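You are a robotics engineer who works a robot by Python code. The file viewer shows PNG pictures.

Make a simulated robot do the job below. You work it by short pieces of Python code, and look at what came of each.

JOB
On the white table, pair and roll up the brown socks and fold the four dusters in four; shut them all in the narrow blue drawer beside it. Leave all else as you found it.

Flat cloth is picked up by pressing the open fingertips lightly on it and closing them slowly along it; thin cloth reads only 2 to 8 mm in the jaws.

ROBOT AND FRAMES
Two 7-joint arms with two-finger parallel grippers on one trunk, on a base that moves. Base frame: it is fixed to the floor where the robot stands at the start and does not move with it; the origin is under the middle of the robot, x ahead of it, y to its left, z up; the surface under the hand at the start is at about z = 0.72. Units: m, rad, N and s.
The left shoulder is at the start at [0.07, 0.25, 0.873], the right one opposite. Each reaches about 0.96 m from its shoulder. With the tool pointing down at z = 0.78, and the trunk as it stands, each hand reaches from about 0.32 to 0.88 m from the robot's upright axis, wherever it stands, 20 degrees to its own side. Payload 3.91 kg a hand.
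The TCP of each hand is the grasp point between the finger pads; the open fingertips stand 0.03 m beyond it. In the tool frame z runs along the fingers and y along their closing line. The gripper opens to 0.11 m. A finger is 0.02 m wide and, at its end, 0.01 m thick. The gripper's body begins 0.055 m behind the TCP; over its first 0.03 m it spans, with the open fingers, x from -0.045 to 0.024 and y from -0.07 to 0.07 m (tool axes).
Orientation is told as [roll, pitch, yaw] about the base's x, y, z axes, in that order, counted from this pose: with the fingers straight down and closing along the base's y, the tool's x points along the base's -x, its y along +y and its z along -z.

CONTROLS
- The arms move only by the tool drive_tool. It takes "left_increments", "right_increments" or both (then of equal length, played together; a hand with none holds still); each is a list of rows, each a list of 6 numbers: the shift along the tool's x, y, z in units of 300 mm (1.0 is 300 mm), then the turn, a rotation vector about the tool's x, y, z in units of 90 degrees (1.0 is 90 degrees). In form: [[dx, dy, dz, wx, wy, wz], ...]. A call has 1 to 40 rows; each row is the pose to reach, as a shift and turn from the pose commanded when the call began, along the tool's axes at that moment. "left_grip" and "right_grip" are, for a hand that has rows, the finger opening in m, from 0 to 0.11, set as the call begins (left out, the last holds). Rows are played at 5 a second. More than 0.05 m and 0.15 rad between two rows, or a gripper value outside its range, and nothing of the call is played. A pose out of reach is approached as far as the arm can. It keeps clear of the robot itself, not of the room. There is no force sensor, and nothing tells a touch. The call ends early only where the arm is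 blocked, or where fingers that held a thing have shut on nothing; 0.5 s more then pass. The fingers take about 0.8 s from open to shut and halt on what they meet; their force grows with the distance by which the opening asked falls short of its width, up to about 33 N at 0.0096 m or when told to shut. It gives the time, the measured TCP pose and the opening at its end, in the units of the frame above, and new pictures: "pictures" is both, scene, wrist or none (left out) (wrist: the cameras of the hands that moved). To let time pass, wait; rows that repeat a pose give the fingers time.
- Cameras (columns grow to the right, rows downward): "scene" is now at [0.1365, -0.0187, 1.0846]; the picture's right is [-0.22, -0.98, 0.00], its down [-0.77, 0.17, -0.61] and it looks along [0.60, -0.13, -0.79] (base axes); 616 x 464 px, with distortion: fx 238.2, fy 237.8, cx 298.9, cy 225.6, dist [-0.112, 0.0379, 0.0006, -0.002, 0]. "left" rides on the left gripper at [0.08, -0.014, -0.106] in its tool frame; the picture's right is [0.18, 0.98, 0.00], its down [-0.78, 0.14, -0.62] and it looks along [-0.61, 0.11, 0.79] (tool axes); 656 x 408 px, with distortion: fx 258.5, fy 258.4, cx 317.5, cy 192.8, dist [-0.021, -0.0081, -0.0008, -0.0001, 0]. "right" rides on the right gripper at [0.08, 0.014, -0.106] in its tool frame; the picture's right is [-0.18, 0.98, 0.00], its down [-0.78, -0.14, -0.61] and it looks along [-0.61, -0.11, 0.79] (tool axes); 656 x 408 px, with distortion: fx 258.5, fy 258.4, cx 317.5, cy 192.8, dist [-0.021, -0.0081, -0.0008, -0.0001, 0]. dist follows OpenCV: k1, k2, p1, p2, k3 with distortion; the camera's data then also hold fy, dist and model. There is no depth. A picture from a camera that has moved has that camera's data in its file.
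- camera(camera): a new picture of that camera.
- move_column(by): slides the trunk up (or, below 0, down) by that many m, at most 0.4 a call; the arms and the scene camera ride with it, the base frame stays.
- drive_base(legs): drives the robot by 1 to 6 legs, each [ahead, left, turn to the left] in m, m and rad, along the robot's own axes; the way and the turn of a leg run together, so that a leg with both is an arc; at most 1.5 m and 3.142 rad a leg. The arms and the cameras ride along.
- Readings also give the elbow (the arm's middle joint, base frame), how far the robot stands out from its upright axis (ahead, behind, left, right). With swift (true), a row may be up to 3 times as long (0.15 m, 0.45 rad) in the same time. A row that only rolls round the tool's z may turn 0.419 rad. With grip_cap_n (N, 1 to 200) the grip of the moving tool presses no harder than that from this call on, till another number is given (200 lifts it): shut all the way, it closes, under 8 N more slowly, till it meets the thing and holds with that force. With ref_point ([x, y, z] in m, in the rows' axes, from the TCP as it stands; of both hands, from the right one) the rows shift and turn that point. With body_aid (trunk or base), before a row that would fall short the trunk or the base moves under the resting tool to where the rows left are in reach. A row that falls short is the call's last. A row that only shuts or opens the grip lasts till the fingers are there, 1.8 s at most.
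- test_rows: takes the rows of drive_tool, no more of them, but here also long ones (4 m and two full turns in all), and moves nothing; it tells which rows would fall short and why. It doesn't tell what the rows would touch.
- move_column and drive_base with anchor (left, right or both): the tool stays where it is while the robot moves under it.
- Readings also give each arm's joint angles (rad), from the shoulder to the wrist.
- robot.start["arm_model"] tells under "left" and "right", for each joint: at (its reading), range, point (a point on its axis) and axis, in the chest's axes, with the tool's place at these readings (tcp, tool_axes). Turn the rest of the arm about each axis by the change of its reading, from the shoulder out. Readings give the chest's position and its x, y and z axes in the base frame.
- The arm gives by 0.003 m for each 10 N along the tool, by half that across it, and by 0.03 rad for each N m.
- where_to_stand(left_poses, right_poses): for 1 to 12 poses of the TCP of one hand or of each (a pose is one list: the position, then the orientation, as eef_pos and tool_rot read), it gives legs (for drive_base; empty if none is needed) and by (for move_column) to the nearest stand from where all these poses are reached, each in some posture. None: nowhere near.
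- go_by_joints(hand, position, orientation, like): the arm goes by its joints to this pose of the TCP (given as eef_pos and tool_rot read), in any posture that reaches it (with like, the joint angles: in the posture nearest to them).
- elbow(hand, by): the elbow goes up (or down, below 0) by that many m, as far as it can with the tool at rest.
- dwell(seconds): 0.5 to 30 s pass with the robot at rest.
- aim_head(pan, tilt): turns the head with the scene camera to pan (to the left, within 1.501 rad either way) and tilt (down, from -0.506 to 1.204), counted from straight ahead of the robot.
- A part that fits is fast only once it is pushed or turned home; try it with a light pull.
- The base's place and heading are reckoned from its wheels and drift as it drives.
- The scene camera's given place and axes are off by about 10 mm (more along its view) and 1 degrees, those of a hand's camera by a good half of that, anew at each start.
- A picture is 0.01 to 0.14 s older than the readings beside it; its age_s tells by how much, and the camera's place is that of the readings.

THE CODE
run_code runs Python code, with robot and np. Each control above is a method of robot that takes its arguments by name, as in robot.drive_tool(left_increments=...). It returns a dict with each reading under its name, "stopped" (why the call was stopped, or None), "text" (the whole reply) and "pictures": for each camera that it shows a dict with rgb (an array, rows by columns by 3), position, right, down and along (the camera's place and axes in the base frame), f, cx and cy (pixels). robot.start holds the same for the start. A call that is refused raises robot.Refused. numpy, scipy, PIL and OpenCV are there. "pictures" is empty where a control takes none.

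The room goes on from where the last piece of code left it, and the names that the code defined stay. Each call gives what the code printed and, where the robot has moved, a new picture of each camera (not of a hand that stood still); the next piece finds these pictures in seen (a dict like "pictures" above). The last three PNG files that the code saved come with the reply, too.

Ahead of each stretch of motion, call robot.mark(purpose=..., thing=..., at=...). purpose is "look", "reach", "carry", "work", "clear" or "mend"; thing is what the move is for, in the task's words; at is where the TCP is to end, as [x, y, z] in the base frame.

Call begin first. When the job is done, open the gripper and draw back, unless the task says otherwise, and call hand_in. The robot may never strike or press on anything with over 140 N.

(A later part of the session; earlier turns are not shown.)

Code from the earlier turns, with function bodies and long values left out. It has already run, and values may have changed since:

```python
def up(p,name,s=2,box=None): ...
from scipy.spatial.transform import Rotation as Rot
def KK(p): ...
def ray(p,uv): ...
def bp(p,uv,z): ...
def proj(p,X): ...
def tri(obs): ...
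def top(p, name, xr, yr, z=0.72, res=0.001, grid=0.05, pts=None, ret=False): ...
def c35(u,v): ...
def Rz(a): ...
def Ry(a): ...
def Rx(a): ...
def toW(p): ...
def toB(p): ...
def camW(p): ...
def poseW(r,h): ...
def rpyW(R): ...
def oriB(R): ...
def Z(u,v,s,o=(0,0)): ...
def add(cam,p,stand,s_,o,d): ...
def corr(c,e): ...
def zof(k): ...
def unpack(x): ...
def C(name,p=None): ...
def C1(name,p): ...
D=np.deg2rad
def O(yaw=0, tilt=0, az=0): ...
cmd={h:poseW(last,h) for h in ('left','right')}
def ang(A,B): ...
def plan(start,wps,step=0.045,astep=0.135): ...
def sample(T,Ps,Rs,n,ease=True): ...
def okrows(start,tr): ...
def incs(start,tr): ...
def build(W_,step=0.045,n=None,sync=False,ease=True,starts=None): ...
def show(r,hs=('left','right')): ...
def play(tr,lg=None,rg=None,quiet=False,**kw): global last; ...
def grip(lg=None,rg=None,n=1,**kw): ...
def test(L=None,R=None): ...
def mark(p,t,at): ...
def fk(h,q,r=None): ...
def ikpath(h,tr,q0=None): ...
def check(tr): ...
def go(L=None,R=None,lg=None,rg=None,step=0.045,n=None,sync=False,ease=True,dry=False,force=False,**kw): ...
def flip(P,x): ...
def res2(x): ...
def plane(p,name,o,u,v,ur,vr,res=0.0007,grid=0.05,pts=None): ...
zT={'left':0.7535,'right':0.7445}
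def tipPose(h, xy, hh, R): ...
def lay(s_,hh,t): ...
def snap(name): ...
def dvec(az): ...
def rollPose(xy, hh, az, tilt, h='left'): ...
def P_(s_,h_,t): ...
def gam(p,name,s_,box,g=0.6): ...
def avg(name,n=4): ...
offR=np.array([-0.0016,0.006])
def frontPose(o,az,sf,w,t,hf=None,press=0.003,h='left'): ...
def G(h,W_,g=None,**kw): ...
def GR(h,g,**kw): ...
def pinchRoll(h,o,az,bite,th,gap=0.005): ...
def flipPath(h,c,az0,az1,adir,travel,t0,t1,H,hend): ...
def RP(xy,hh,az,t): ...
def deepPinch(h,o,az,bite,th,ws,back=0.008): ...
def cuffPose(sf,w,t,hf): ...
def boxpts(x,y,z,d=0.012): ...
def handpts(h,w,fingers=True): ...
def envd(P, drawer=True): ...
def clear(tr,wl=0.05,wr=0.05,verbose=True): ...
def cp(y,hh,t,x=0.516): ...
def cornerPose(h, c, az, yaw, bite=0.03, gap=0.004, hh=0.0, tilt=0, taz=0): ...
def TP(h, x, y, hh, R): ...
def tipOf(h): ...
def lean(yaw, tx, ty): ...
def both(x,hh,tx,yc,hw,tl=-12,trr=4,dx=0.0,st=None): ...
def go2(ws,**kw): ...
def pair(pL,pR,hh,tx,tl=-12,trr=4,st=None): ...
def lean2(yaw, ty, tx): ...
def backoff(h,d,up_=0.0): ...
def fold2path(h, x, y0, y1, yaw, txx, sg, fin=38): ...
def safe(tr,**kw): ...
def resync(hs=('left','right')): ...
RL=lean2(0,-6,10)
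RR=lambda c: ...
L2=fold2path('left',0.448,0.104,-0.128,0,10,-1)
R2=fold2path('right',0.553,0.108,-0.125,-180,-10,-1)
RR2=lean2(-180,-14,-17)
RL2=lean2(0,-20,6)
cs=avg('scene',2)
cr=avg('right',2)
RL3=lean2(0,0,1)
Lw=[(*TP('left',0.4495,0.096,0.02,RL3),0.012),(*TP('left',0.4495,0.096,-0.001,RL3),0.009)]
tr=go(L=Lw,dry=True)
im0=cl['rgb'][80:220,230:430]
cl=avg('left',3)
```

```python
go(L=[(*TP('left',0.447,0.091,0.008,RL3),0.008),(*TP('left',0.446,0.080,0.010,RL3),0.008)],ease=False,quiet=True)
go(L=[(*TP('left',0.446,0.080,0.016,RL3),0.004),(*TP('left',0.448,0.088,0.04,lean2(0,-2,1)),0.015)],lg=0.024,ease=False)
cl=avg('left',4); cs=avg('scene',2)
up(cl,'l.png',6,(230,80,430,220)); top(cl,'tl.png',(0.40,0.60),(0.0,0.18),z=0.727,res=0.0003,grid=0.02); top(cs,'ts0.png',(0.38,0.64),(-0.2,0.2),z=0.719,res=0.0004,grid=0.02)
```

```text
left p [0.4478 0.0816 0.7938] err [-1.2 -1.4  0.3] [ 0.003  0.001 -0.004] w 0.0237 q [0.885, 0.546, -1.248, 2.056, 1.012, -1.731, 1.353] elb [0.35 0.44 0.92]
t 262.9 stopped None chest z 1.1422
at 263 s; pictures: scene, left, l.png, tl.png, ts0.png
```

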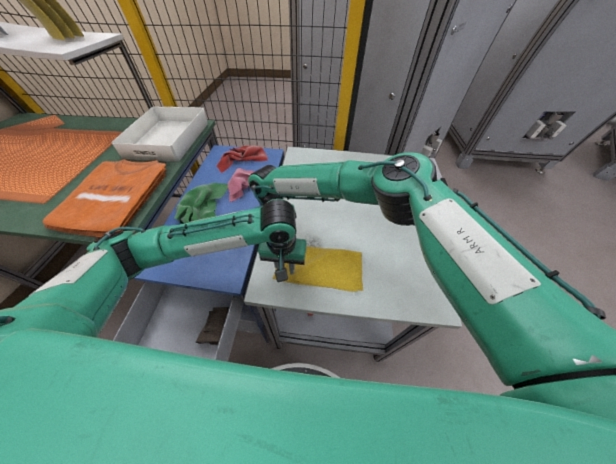

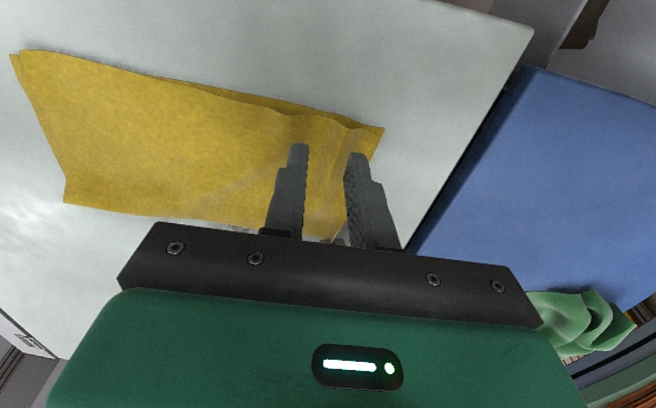

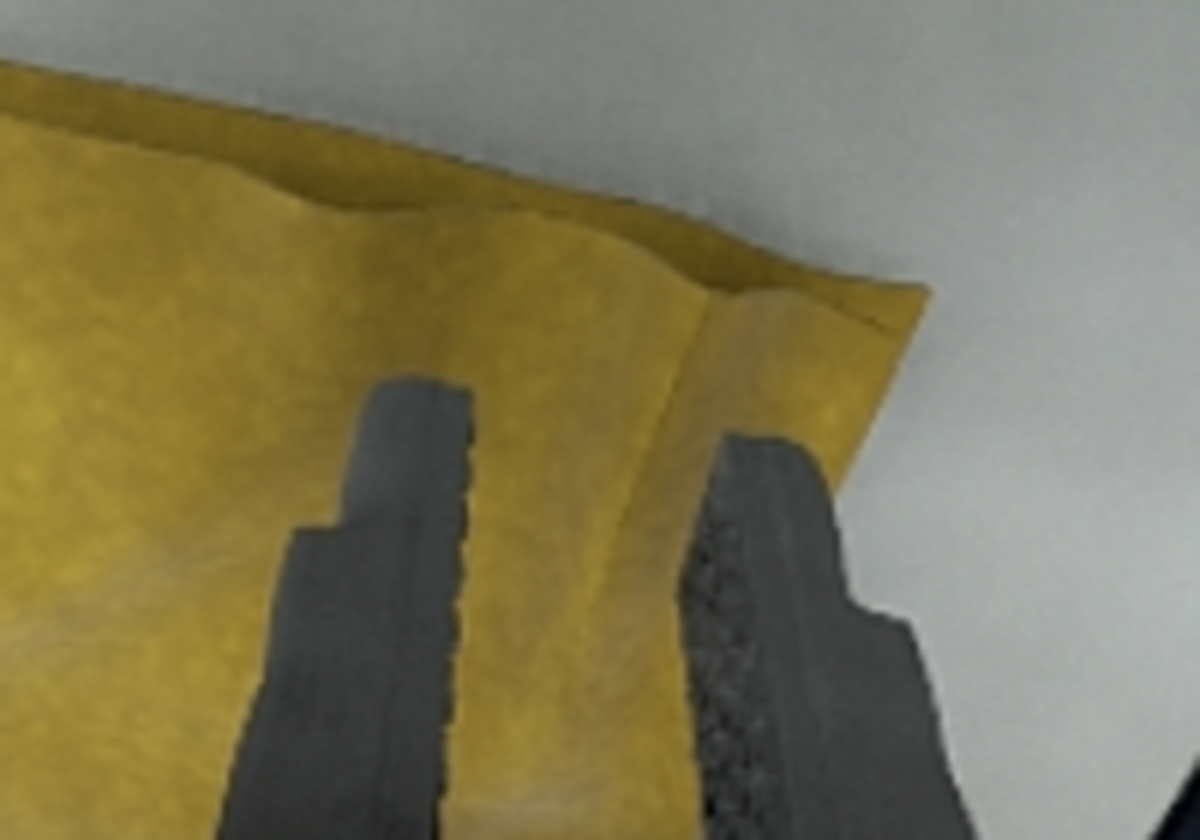

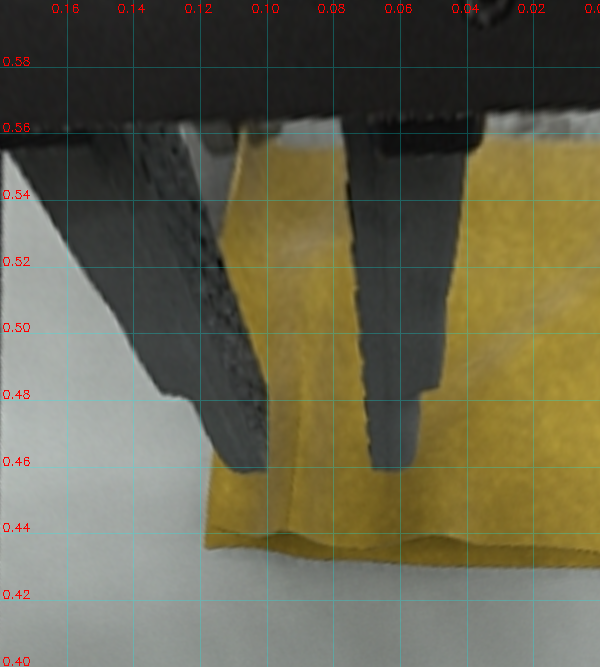

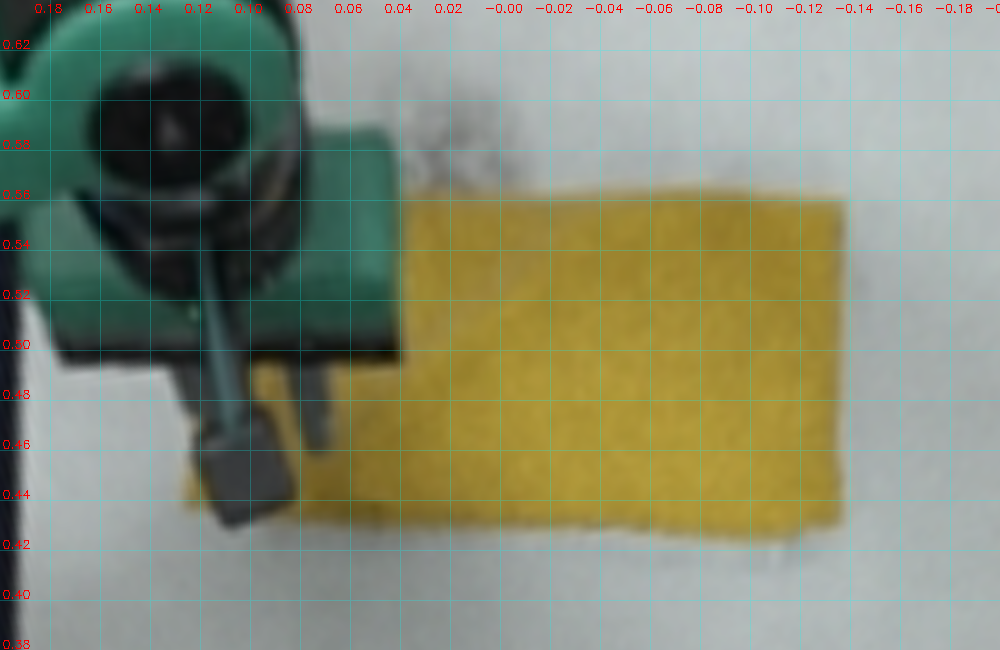

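```python
def stackPose(h,o,az,yaw,sf,w,th,press,tx=0.0,t=None):
    # o: edge point (scene coords); az: into the cloth; sf: inner pad's distance from the edge; outer finger on the table
    if t is None: t=np.degrees(np.arcsin(th/(w+0.008)))
    dd=dvec(az); ax=np.array([dd[1],-dd[0],0.0])
    R=Rot.from_rotvec(ax*D(t)).as_matrix()@O(yaw,abs(tx),az+90 if tx>=0 else az-90)
    c=np.array(o)+(sf-w/2*np.cos(D(t)))*dd
    hh=(w/2+0.008)*np.sin(D(t))+0.008*abs(np.sin(D(tx)))-press
    return TP(h,c[0],c[1],hh,R)
o_=np.array([0.450,0.123]); 
P0=stackPose('left',o_,270,0,0.038,0.041,0.0024,0.003); print(P0[0],P0[1][:,2])
tr=go(L=[(P0[0]+[0,0,0.02],P0[1],0.012),(*P0,0.009)],dry=True); clear(tr,0.041,0.004); safe(tr,lg=0.041)
ims=[snap('left')['rgb'][80:220,230:430]]
for sf,w in ((0.041,0.027),(0.043,0.014)):
    go(L=[stackPose('left',o_,270,0,sf,w,0.0028,0.003)],lg=w,n=1,ease=False,grip_cap_n=20)
    ims.append(snap('left')['rgb'][80:220,230:430])
up(np.hstack(ims),'h.png',3)
```

```text
[0.4516 0.1009 0.7519] [-0.     -0.049  -0.9988]
6 every row is in reach
hands 0.038 @ 4 | body-env L,R [0.087 0.065] [5 0] | all-env L,R [0.004 0.004] [5 0] n 6
left p [0.4499 0.0993 0.7553] err [-1.7 -1.6  3.4] [ 0.004 -0.004 -0.002] w 0.0403 q [0.827, 0.595, -1.264, 2.016, 0.97, -1.642, 1.285] elb [0.33 0.46 0.92]
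t 264.4 stopped None chest z 1.1424
left p [0.4506 0.0909 0.7554] err [-1.  -1.   3.3] [ 0.    -0.    -0.004] w 0.0255 q [0.819, 0.586, -1.251, 2.009, 0.979, -1.618, 1.278] elb [0.33 0.45 0.91]
t 265.2 stopped None chest z 1.1423
left p [0.4502 0.0839 0.7556] err [-1.4 -0.8  3.4] [ 0.004 -0.005 -0.003] w 0.0144 q [0.805, 0.586, -1.239, 2.012, 0.977, -1.583, 1.272] elb [0.32 0.45 0.91]
t 265.8 stopped None chest z 1.1423
at 266 s; pictures: scene, left, h.png
```

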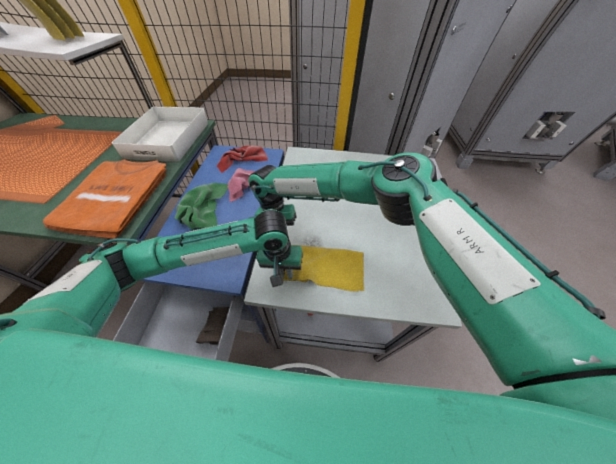

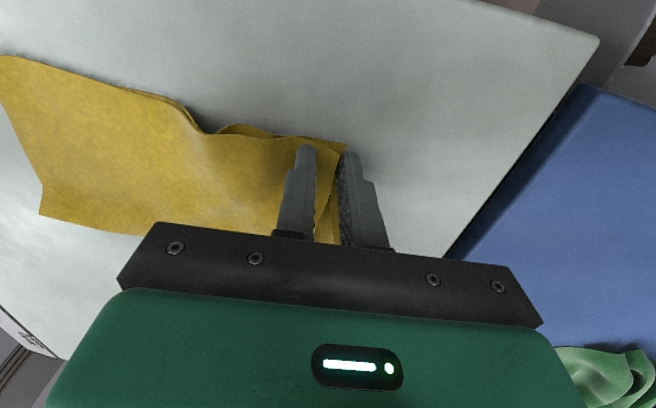

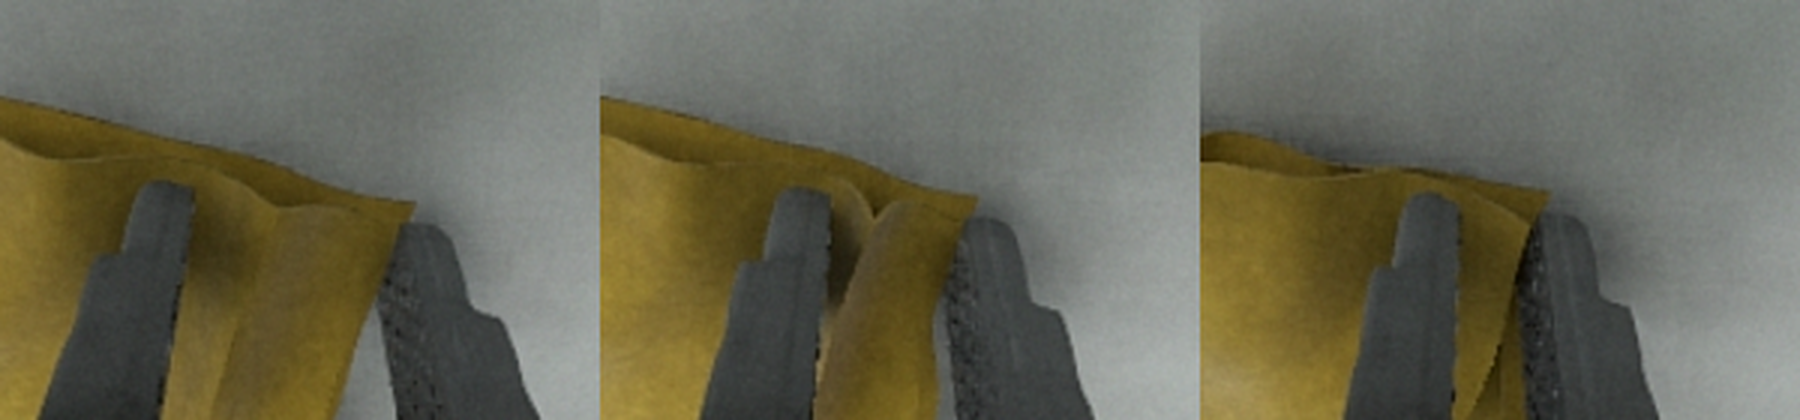

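```python
go(L=[(*TP('left',0.450,0.094,0.018,lean2(0,-3,0)),0.01)],lg=0.041,ease=False)
cl=avg('left',4); cs=avg('scene',2)
up(cl,'l.png',4,(130,60,430,240)); top(cl,'tl.png',(0.40,0.60),(-0.04,0.16),z=0.726,res=0.0003,grid=0.02); top(cs,'ts0.png',(0.38,0.64),(-0.2,0.2),z=0.719,res=0.0004,grid=0.02)
```

```text
left p [0.4494 0.0884 0.7722] err [-2.2 -1.1  0.7] [ 0.    -0.003 -0.005] w 0.0414 q [0.845, 0.571, -1.246, 2.032, 0.991, -1.677, 1.307] elb [0.33 0.45 0.92]
t 266.6 stopped None chest z 1.1422
at 267 s; pictures: scene, left, l.png, tl.png, ts0.png
```

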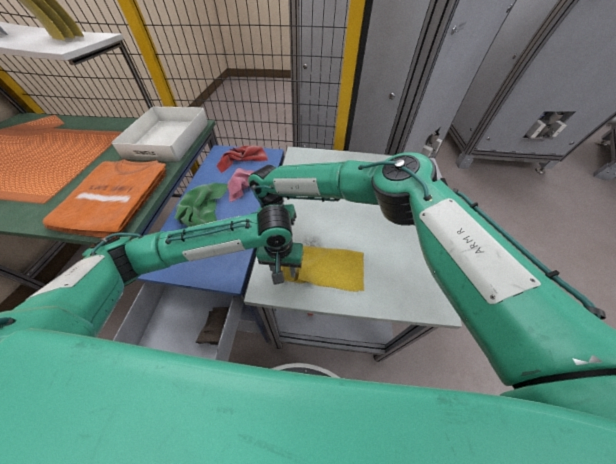

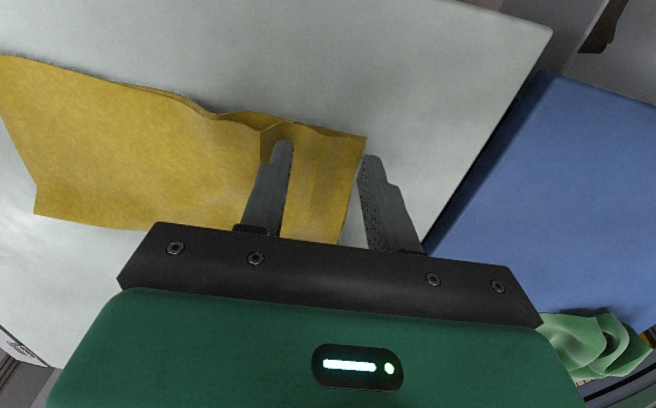

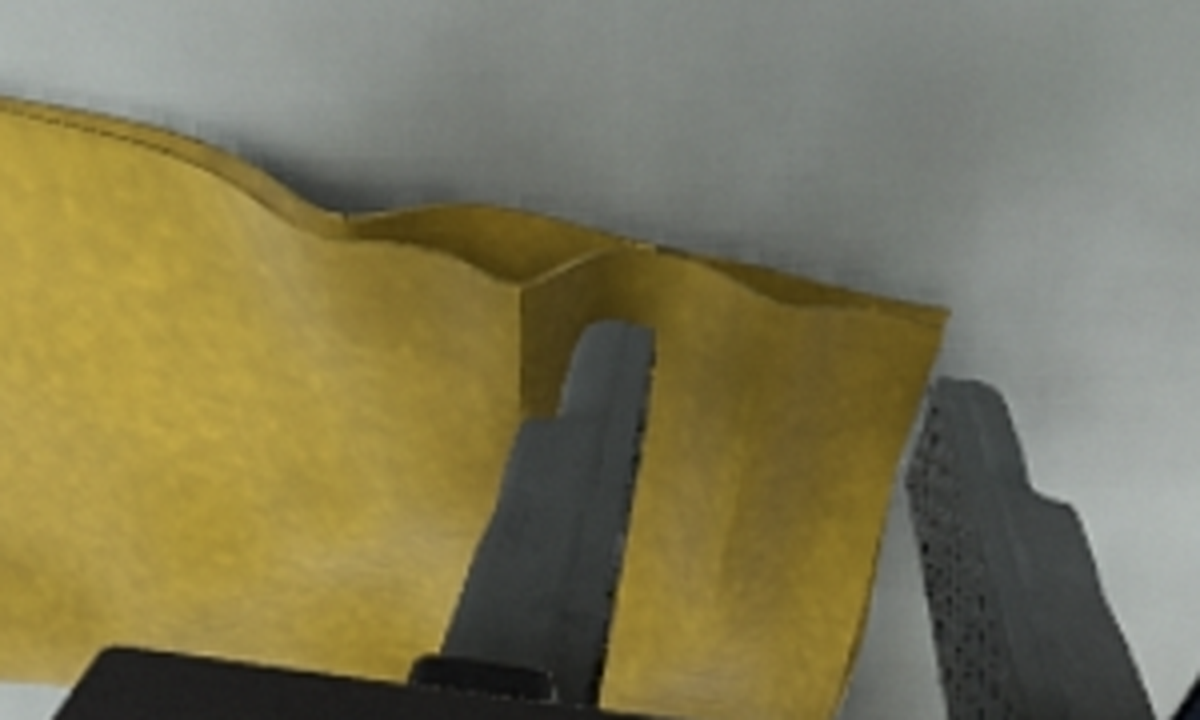

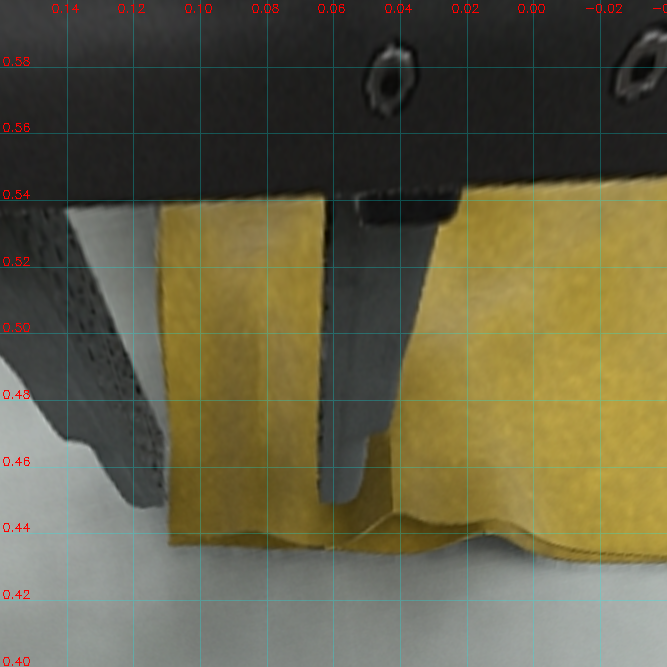

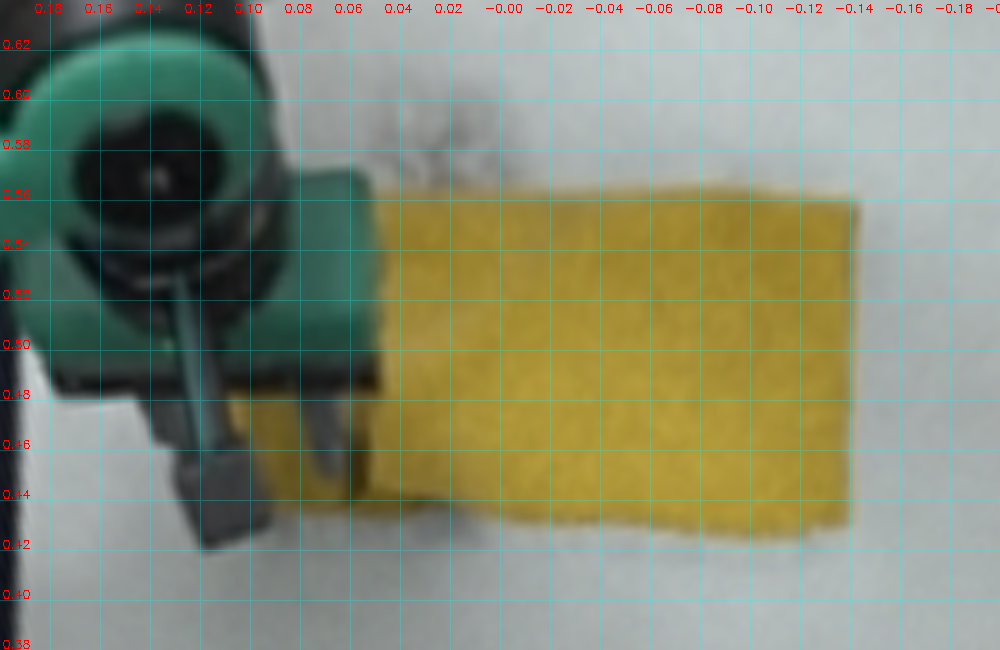

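```python
o_=np.array([0.4505,0.1155]); 
P0=stackPose('left',o_,270,0,0.040,0.043,0,0.0032,t=2.0)
go(L=[(*P0,0.009)],lg=0.043)
ims=[snap('left')['rgb'][80:220,230:430]]
for sf,w,t in ((0.041,0.027,2.2),(0.041,0.013,2.8)):
    go(L=[stackPose('left',o_,270,0,sf,w,0,0.0032,t=t)],lg=w,n=1,ease=False,grip_cap_n=20)
    ims.append(snap('left')['rgb'][80:220,230:430])
up(np.hstack(ims),'h.png',3); cl=avg('left',4); up(cl,'l.png',10,(280,115,380,205))
```

```text
left p [0.45   0.0896 0.7555] err [-2.1 -2.4  4.2] [-0.    -0.002 -0.005] w 0.0414 q [0.841, 0.567, -1.279, 2.004, 0.97, -1.655, 1.302] elb [0.33 0.45 0.92]
t 267.7 stopped None chest z 1.1413
left p [0.4507 0.0816 0.7552] err [-1.4 -1.5  4.1] [ 0.006 -0.003 -0.005] w 0.0274 q [0.845, 0.545, -1.283, 1.991, 0.965, -1.665, 1.311] elb [0.34 0.44 0.91]
t 268.6 stopped None chest z 1.1411
left p [0.4509 0.0755 0.7553] err [-1.2 -1.   4.3] [ 0.002 -0.003 -0.003] w 0.0141 q [0.841, 0.536, -1.279, 1.988, 0.963, -1.655, 1.312] elb [0.34 0.44 0.91]
t 269.6 stopped None chest z 1.1411
at 270 s; pictures: scene, left, h.png, l.png
```

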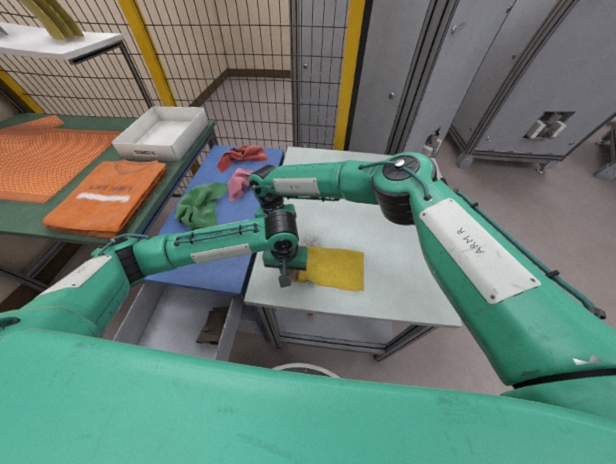

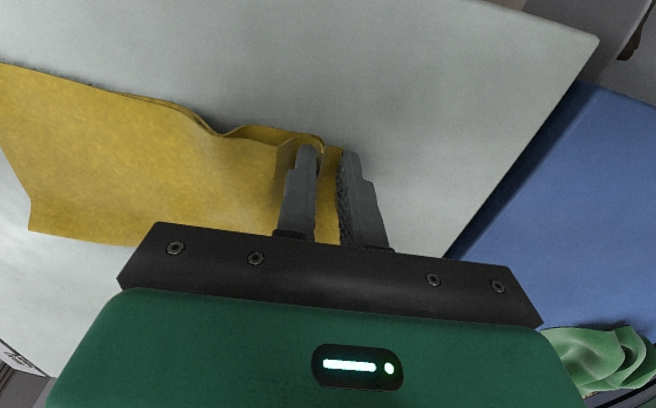

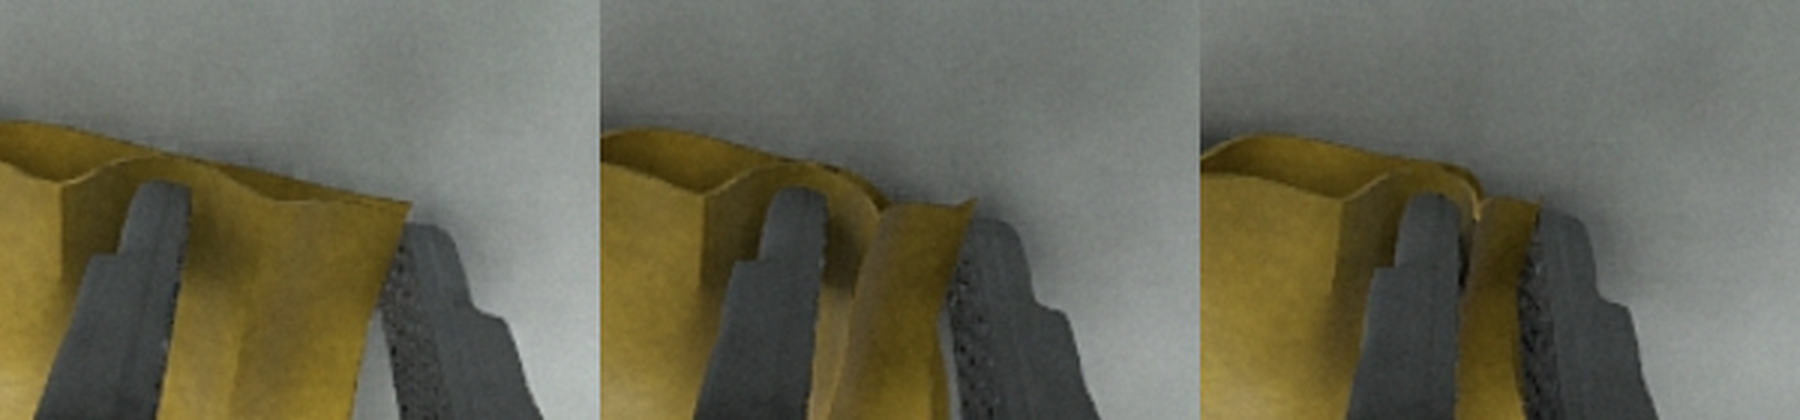

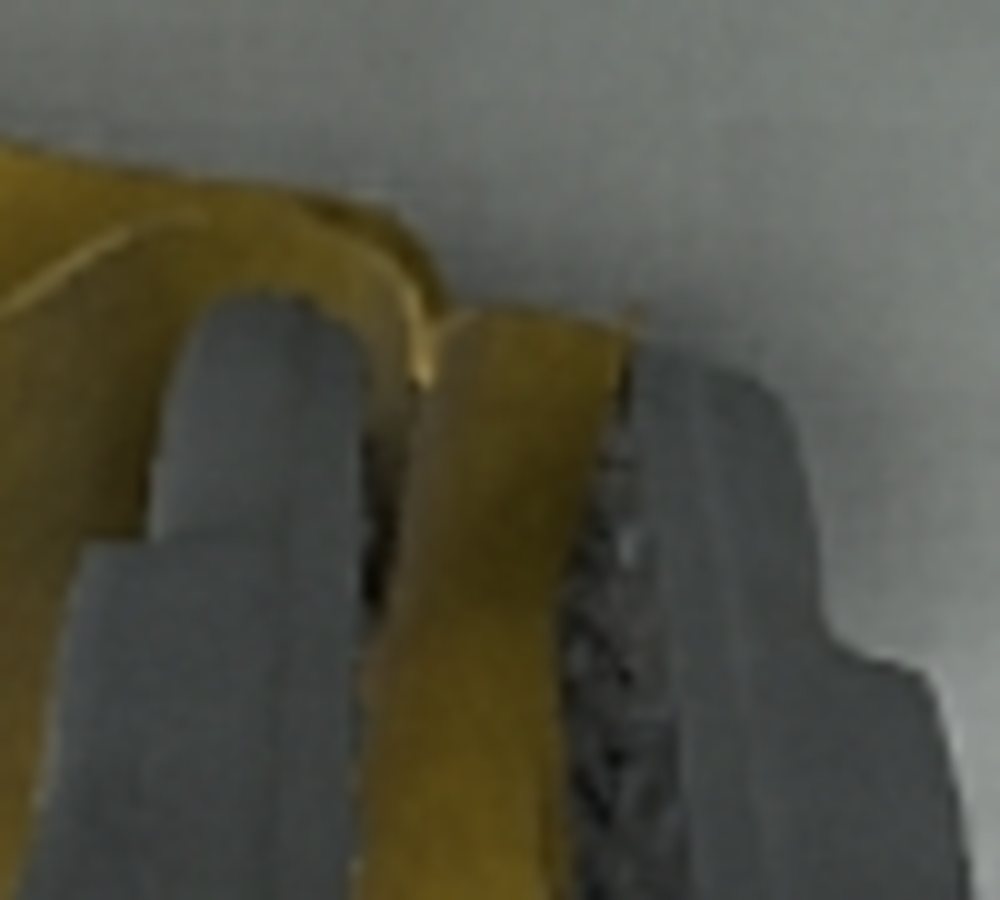

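```python
grip(lg=0.0,grip_cap_n=20)
cl=avg('left',3); up(cl,'l.png',10,(280,115,380,205)); cs=avg('scene',2); top(cs,'ts0.png',(0.38,0.64),(-0.2,0.2),z=0.719,res=0.0004,grid=0.02)
print(tipOf('left'),tipOf('right'))
```

```text
left p [0.451  0.0739 0.7554] err [-1.1 -2.5  4.4] [-0.004  0.002 -0.005] w 0.0026 q [0.84, 0.534, -1.276, 1.986, 0.97, -1.653, 1.311] elb [0.34 0.44 0.91]
t 270.4 stopped None chest z 1.1411
[ 0.4505  0.081  -0.0025] [0.553 0.108 0.011]
at 270 s; pictures: scene, left, l.png, ts0.png
```

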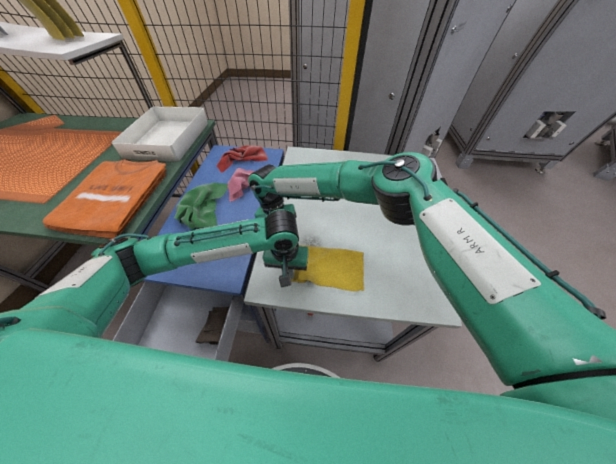

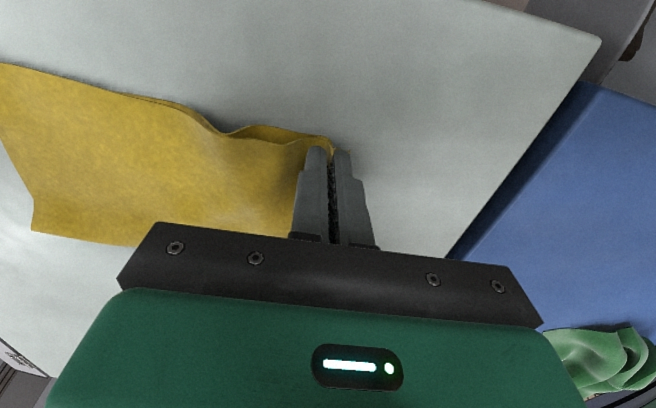

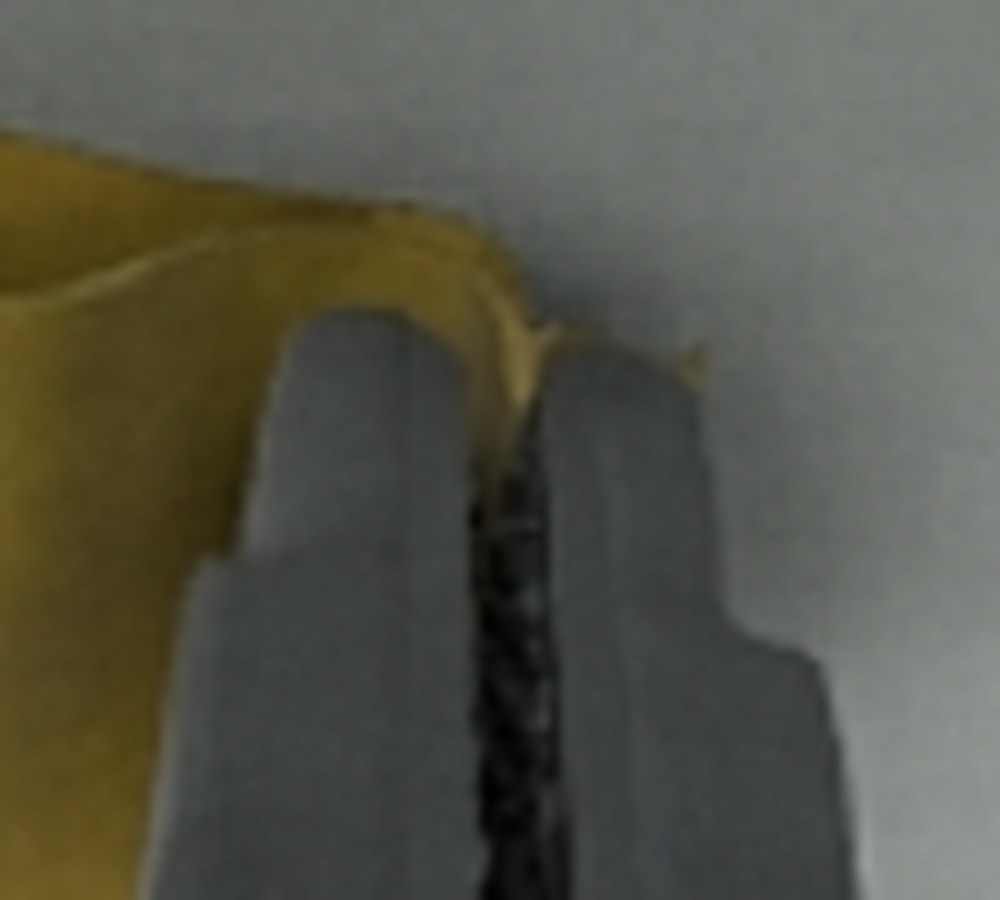

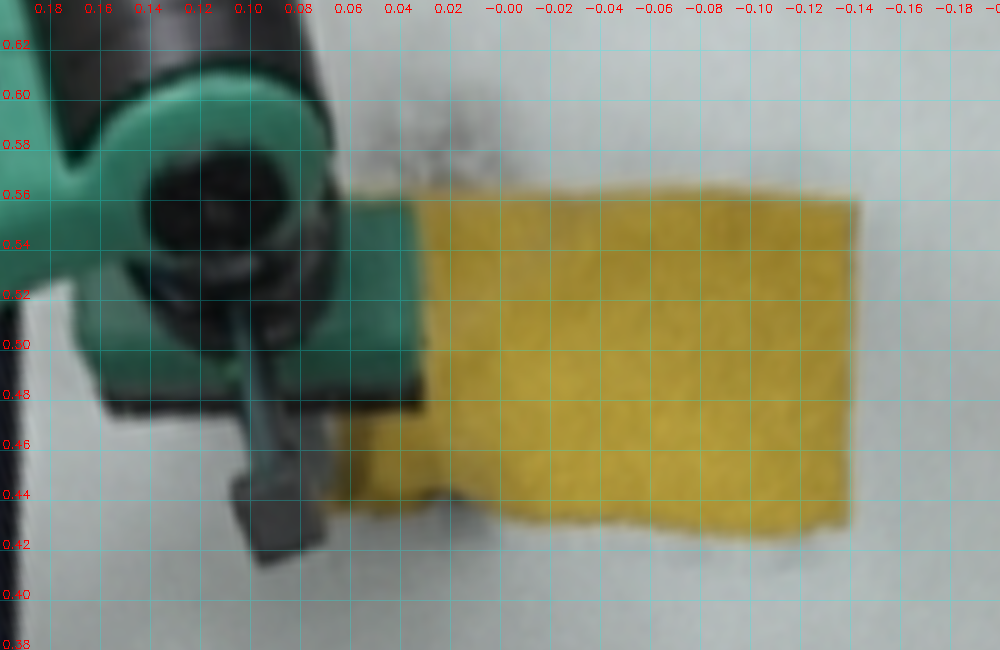

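```python
mark('work','yellow duster: second fold',TP('left',0.448,-0.10,0.018,RL3)[0])
go(L=[(*TP('left',0.450,0.079,0.015,lean2(0,-3,2)),0.01),(*TP('left',0.450,0.066,0.042,lean2(0,-4,6)),0.02)],R=[(*TP('right',0.553,0.102,0.028,lean2(-180,-10,-15)),0.02),(*TP('right',0.553,0.082,0.058,lean2(-180,-4,-12)),0.02)],sync=True)
cl=avg('left',2); cs=avg('scene',2); cr=avg('right',2)
up(np.hstack([cl['rgb'][0:240,190:450],cr['rgb'][0:240,190:450]]),'h.png',3); up(cs,'s.png',6,(240,200,390,310))
```

```text
left p [0.4466 0.0614 0.7959] err [-1.8 -0.7  0.6] [-0.002 -0.002 -0.003] w 0.0026 q [0.871, 0.518, -1.26, 2.091, 0.909, -1.702, 1.396] elb [0.35 0.43 0.92]
right p [0.5587 0.0851 0.8036] err [-0.5  1.   1.8] [-0.004 -0.006  0.002] w 0.0022 q [1.583, -0.033, -2.009, 1.262, -1.243, 1.292, 1.208] elb [ 0.47 -0.22  1.14]
t 271.9 stopped None chest z 1.1413
at 272 s; pictures: scene, right, left, h.png, s.png
```

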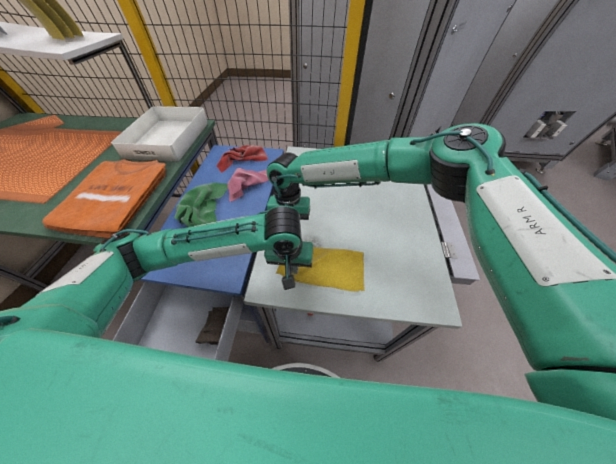

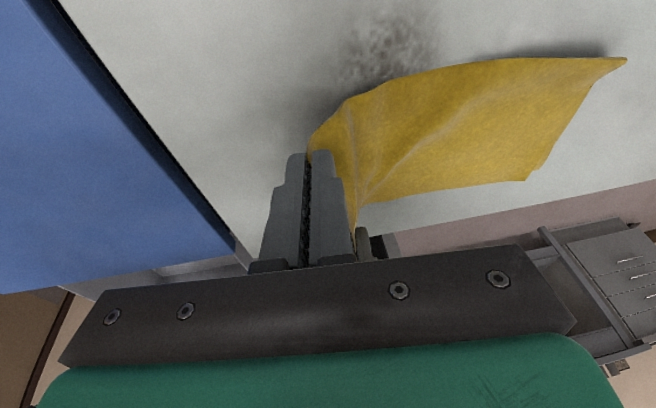

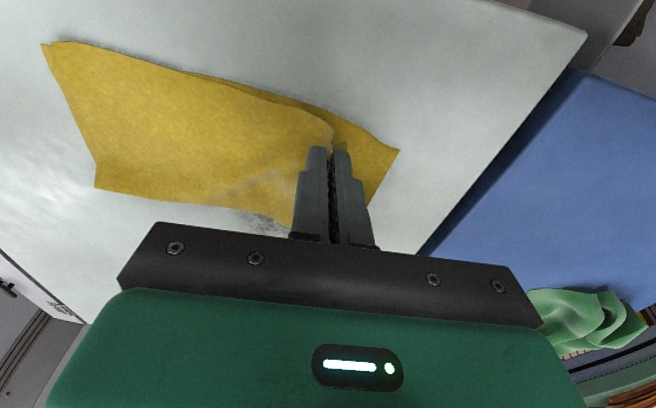

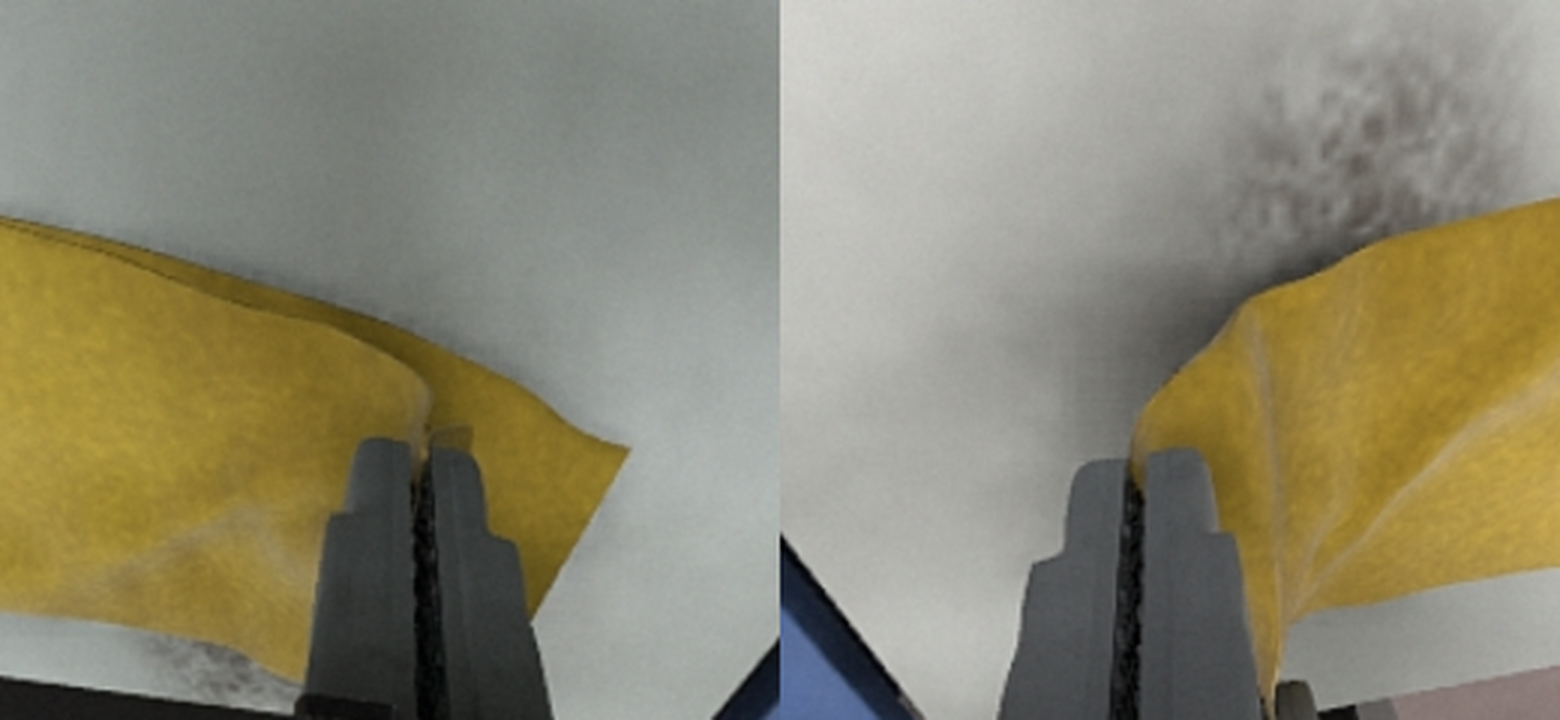

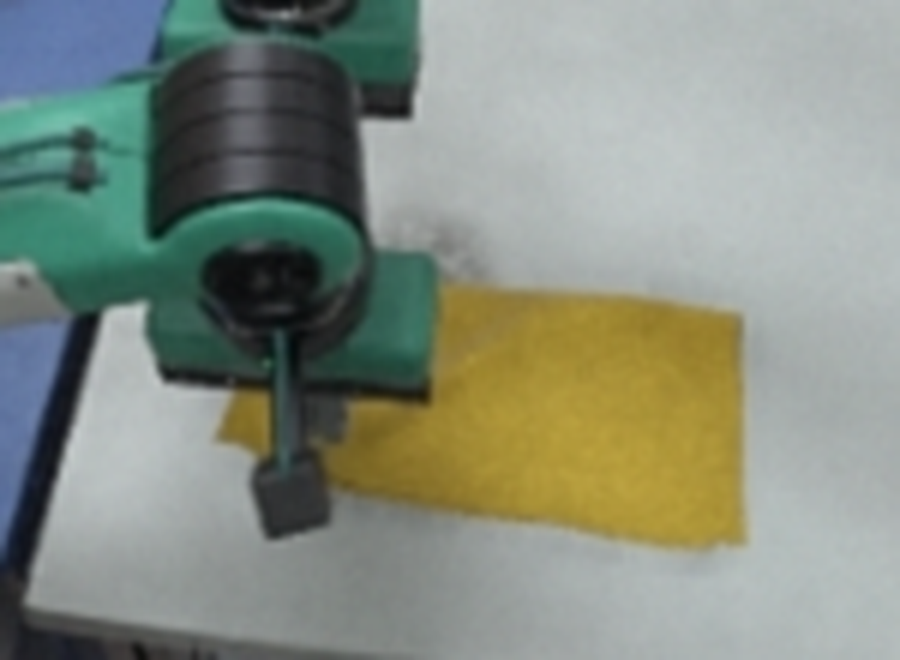

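```python
def LS(c):
    # left camera, shifted into scene/right coordinates
    q=dict(c); q['position']=np.array(c['position'])+np.array([offR[0],offR[1],zT['right']-zT['left']]); return q
cl=avg('left',5); cs=avg('scene',5)
up(cl,'l.png',6,(280,100,430,260)); up(cs,'s.png',14,(262,235,322,295))
print(tri([(LS(cl),Z(630,448,3,(190,0))),(cs,Z(218,437,6,(240,200)))]))
print(cl['position'],cs['position'])
```

```text
(array([0.46  , 0.1207, 0.7092]), [array([-1.7,  2.1]), array([-0.3,  0.6])])
[0.3575 0.0494 0.892 ] [0.1405 0.0093 1.3571]
at 272 s; pictures: l.png, s.png
```

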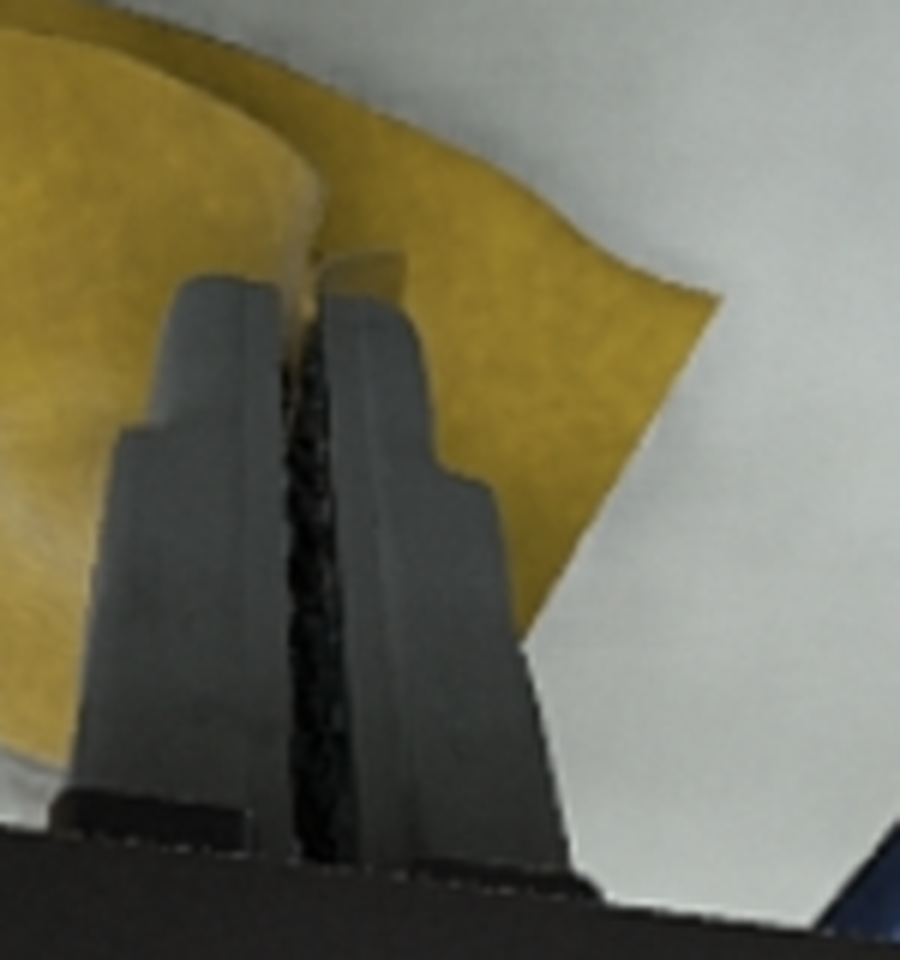

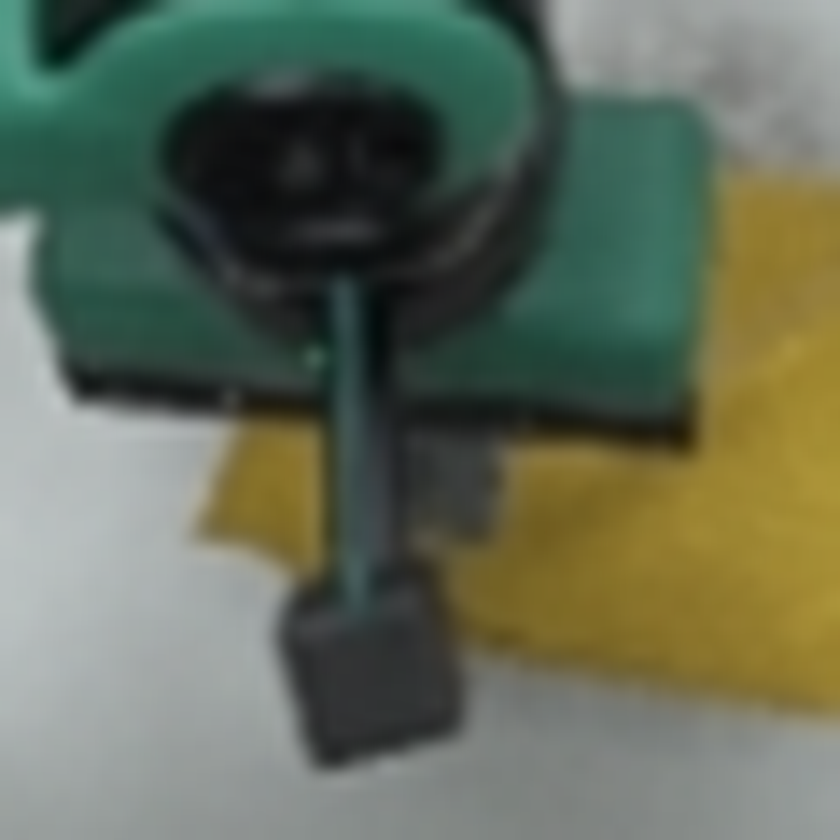

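```python
mark('mend','yellow duster: slide a finger under both layers',TP('left',0.485,0.10,0.02,lean2(0,-45,5))[0])
go(L=[(*TP('left',0.458,0.086,0.022,lean2(0,-22,6)),0.015)],quiet=True)
Lw=[(*TP('left',0.458,0.089,0.029,lean2(0,-24,6)),0.005),(*TP('left',0.463,0.115,0.05,lean2(0,-33,6)),0.02),(*TP('left',0.478,0.148,0.036,lean2(0,-46,6)),0.02)]
Rw=[(*cmd['right'],0.02),(*TP('right',0.556,0.081,0.062,lean2(-180,-2,-17)),0.02),(*TP('right',0.558,0.078,0.068,lean2(-180,0,-20)),0.02)]
tr=go(L=Lw,R=Rw,sync=True,dry=True); clear(tr,0.04,0.004)
safe(tr,lg=0.036)
cl=avg('left',3); cs=avg('scene',3); cr=avg('right',2)
up(cl,'l.png',4,(170,40,450,260)); up(cs,'s.png',8,(255,220,375,300)); up(cr,'r.png',1.5)
```

```text
7 every row is in reach
hands 0.031 @ 5 | body-env L,R [0.05 0.13] [6 0] | all-env L,R [0.018 0.054] [0 0] n 7
left p [0.4757 0.1625 0.781 ] err [-0.8 -1.   0.8] [-0.001  0.003 -0.002] w 0.0355 q [0.545, 0.976, -0.956, 2.012, 1.503, -0.864, 0.712] elb [0.2  0.57 0.94]
right p [0.5681 0.0785 0.8121] err [-0.1  0.5  1.4] [-0.004 -0.005 -0.   ] w 0.0022 q [1.538, 0.0, -1.943, 1.173, -1.136, 1.367, 1.072] elb [ 0.47 -0.23  1.12]
t 275.0 stopped None chest z 1.1412
at 275 s; pictures: scene, right, left, l.png, s.png, r.png
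```

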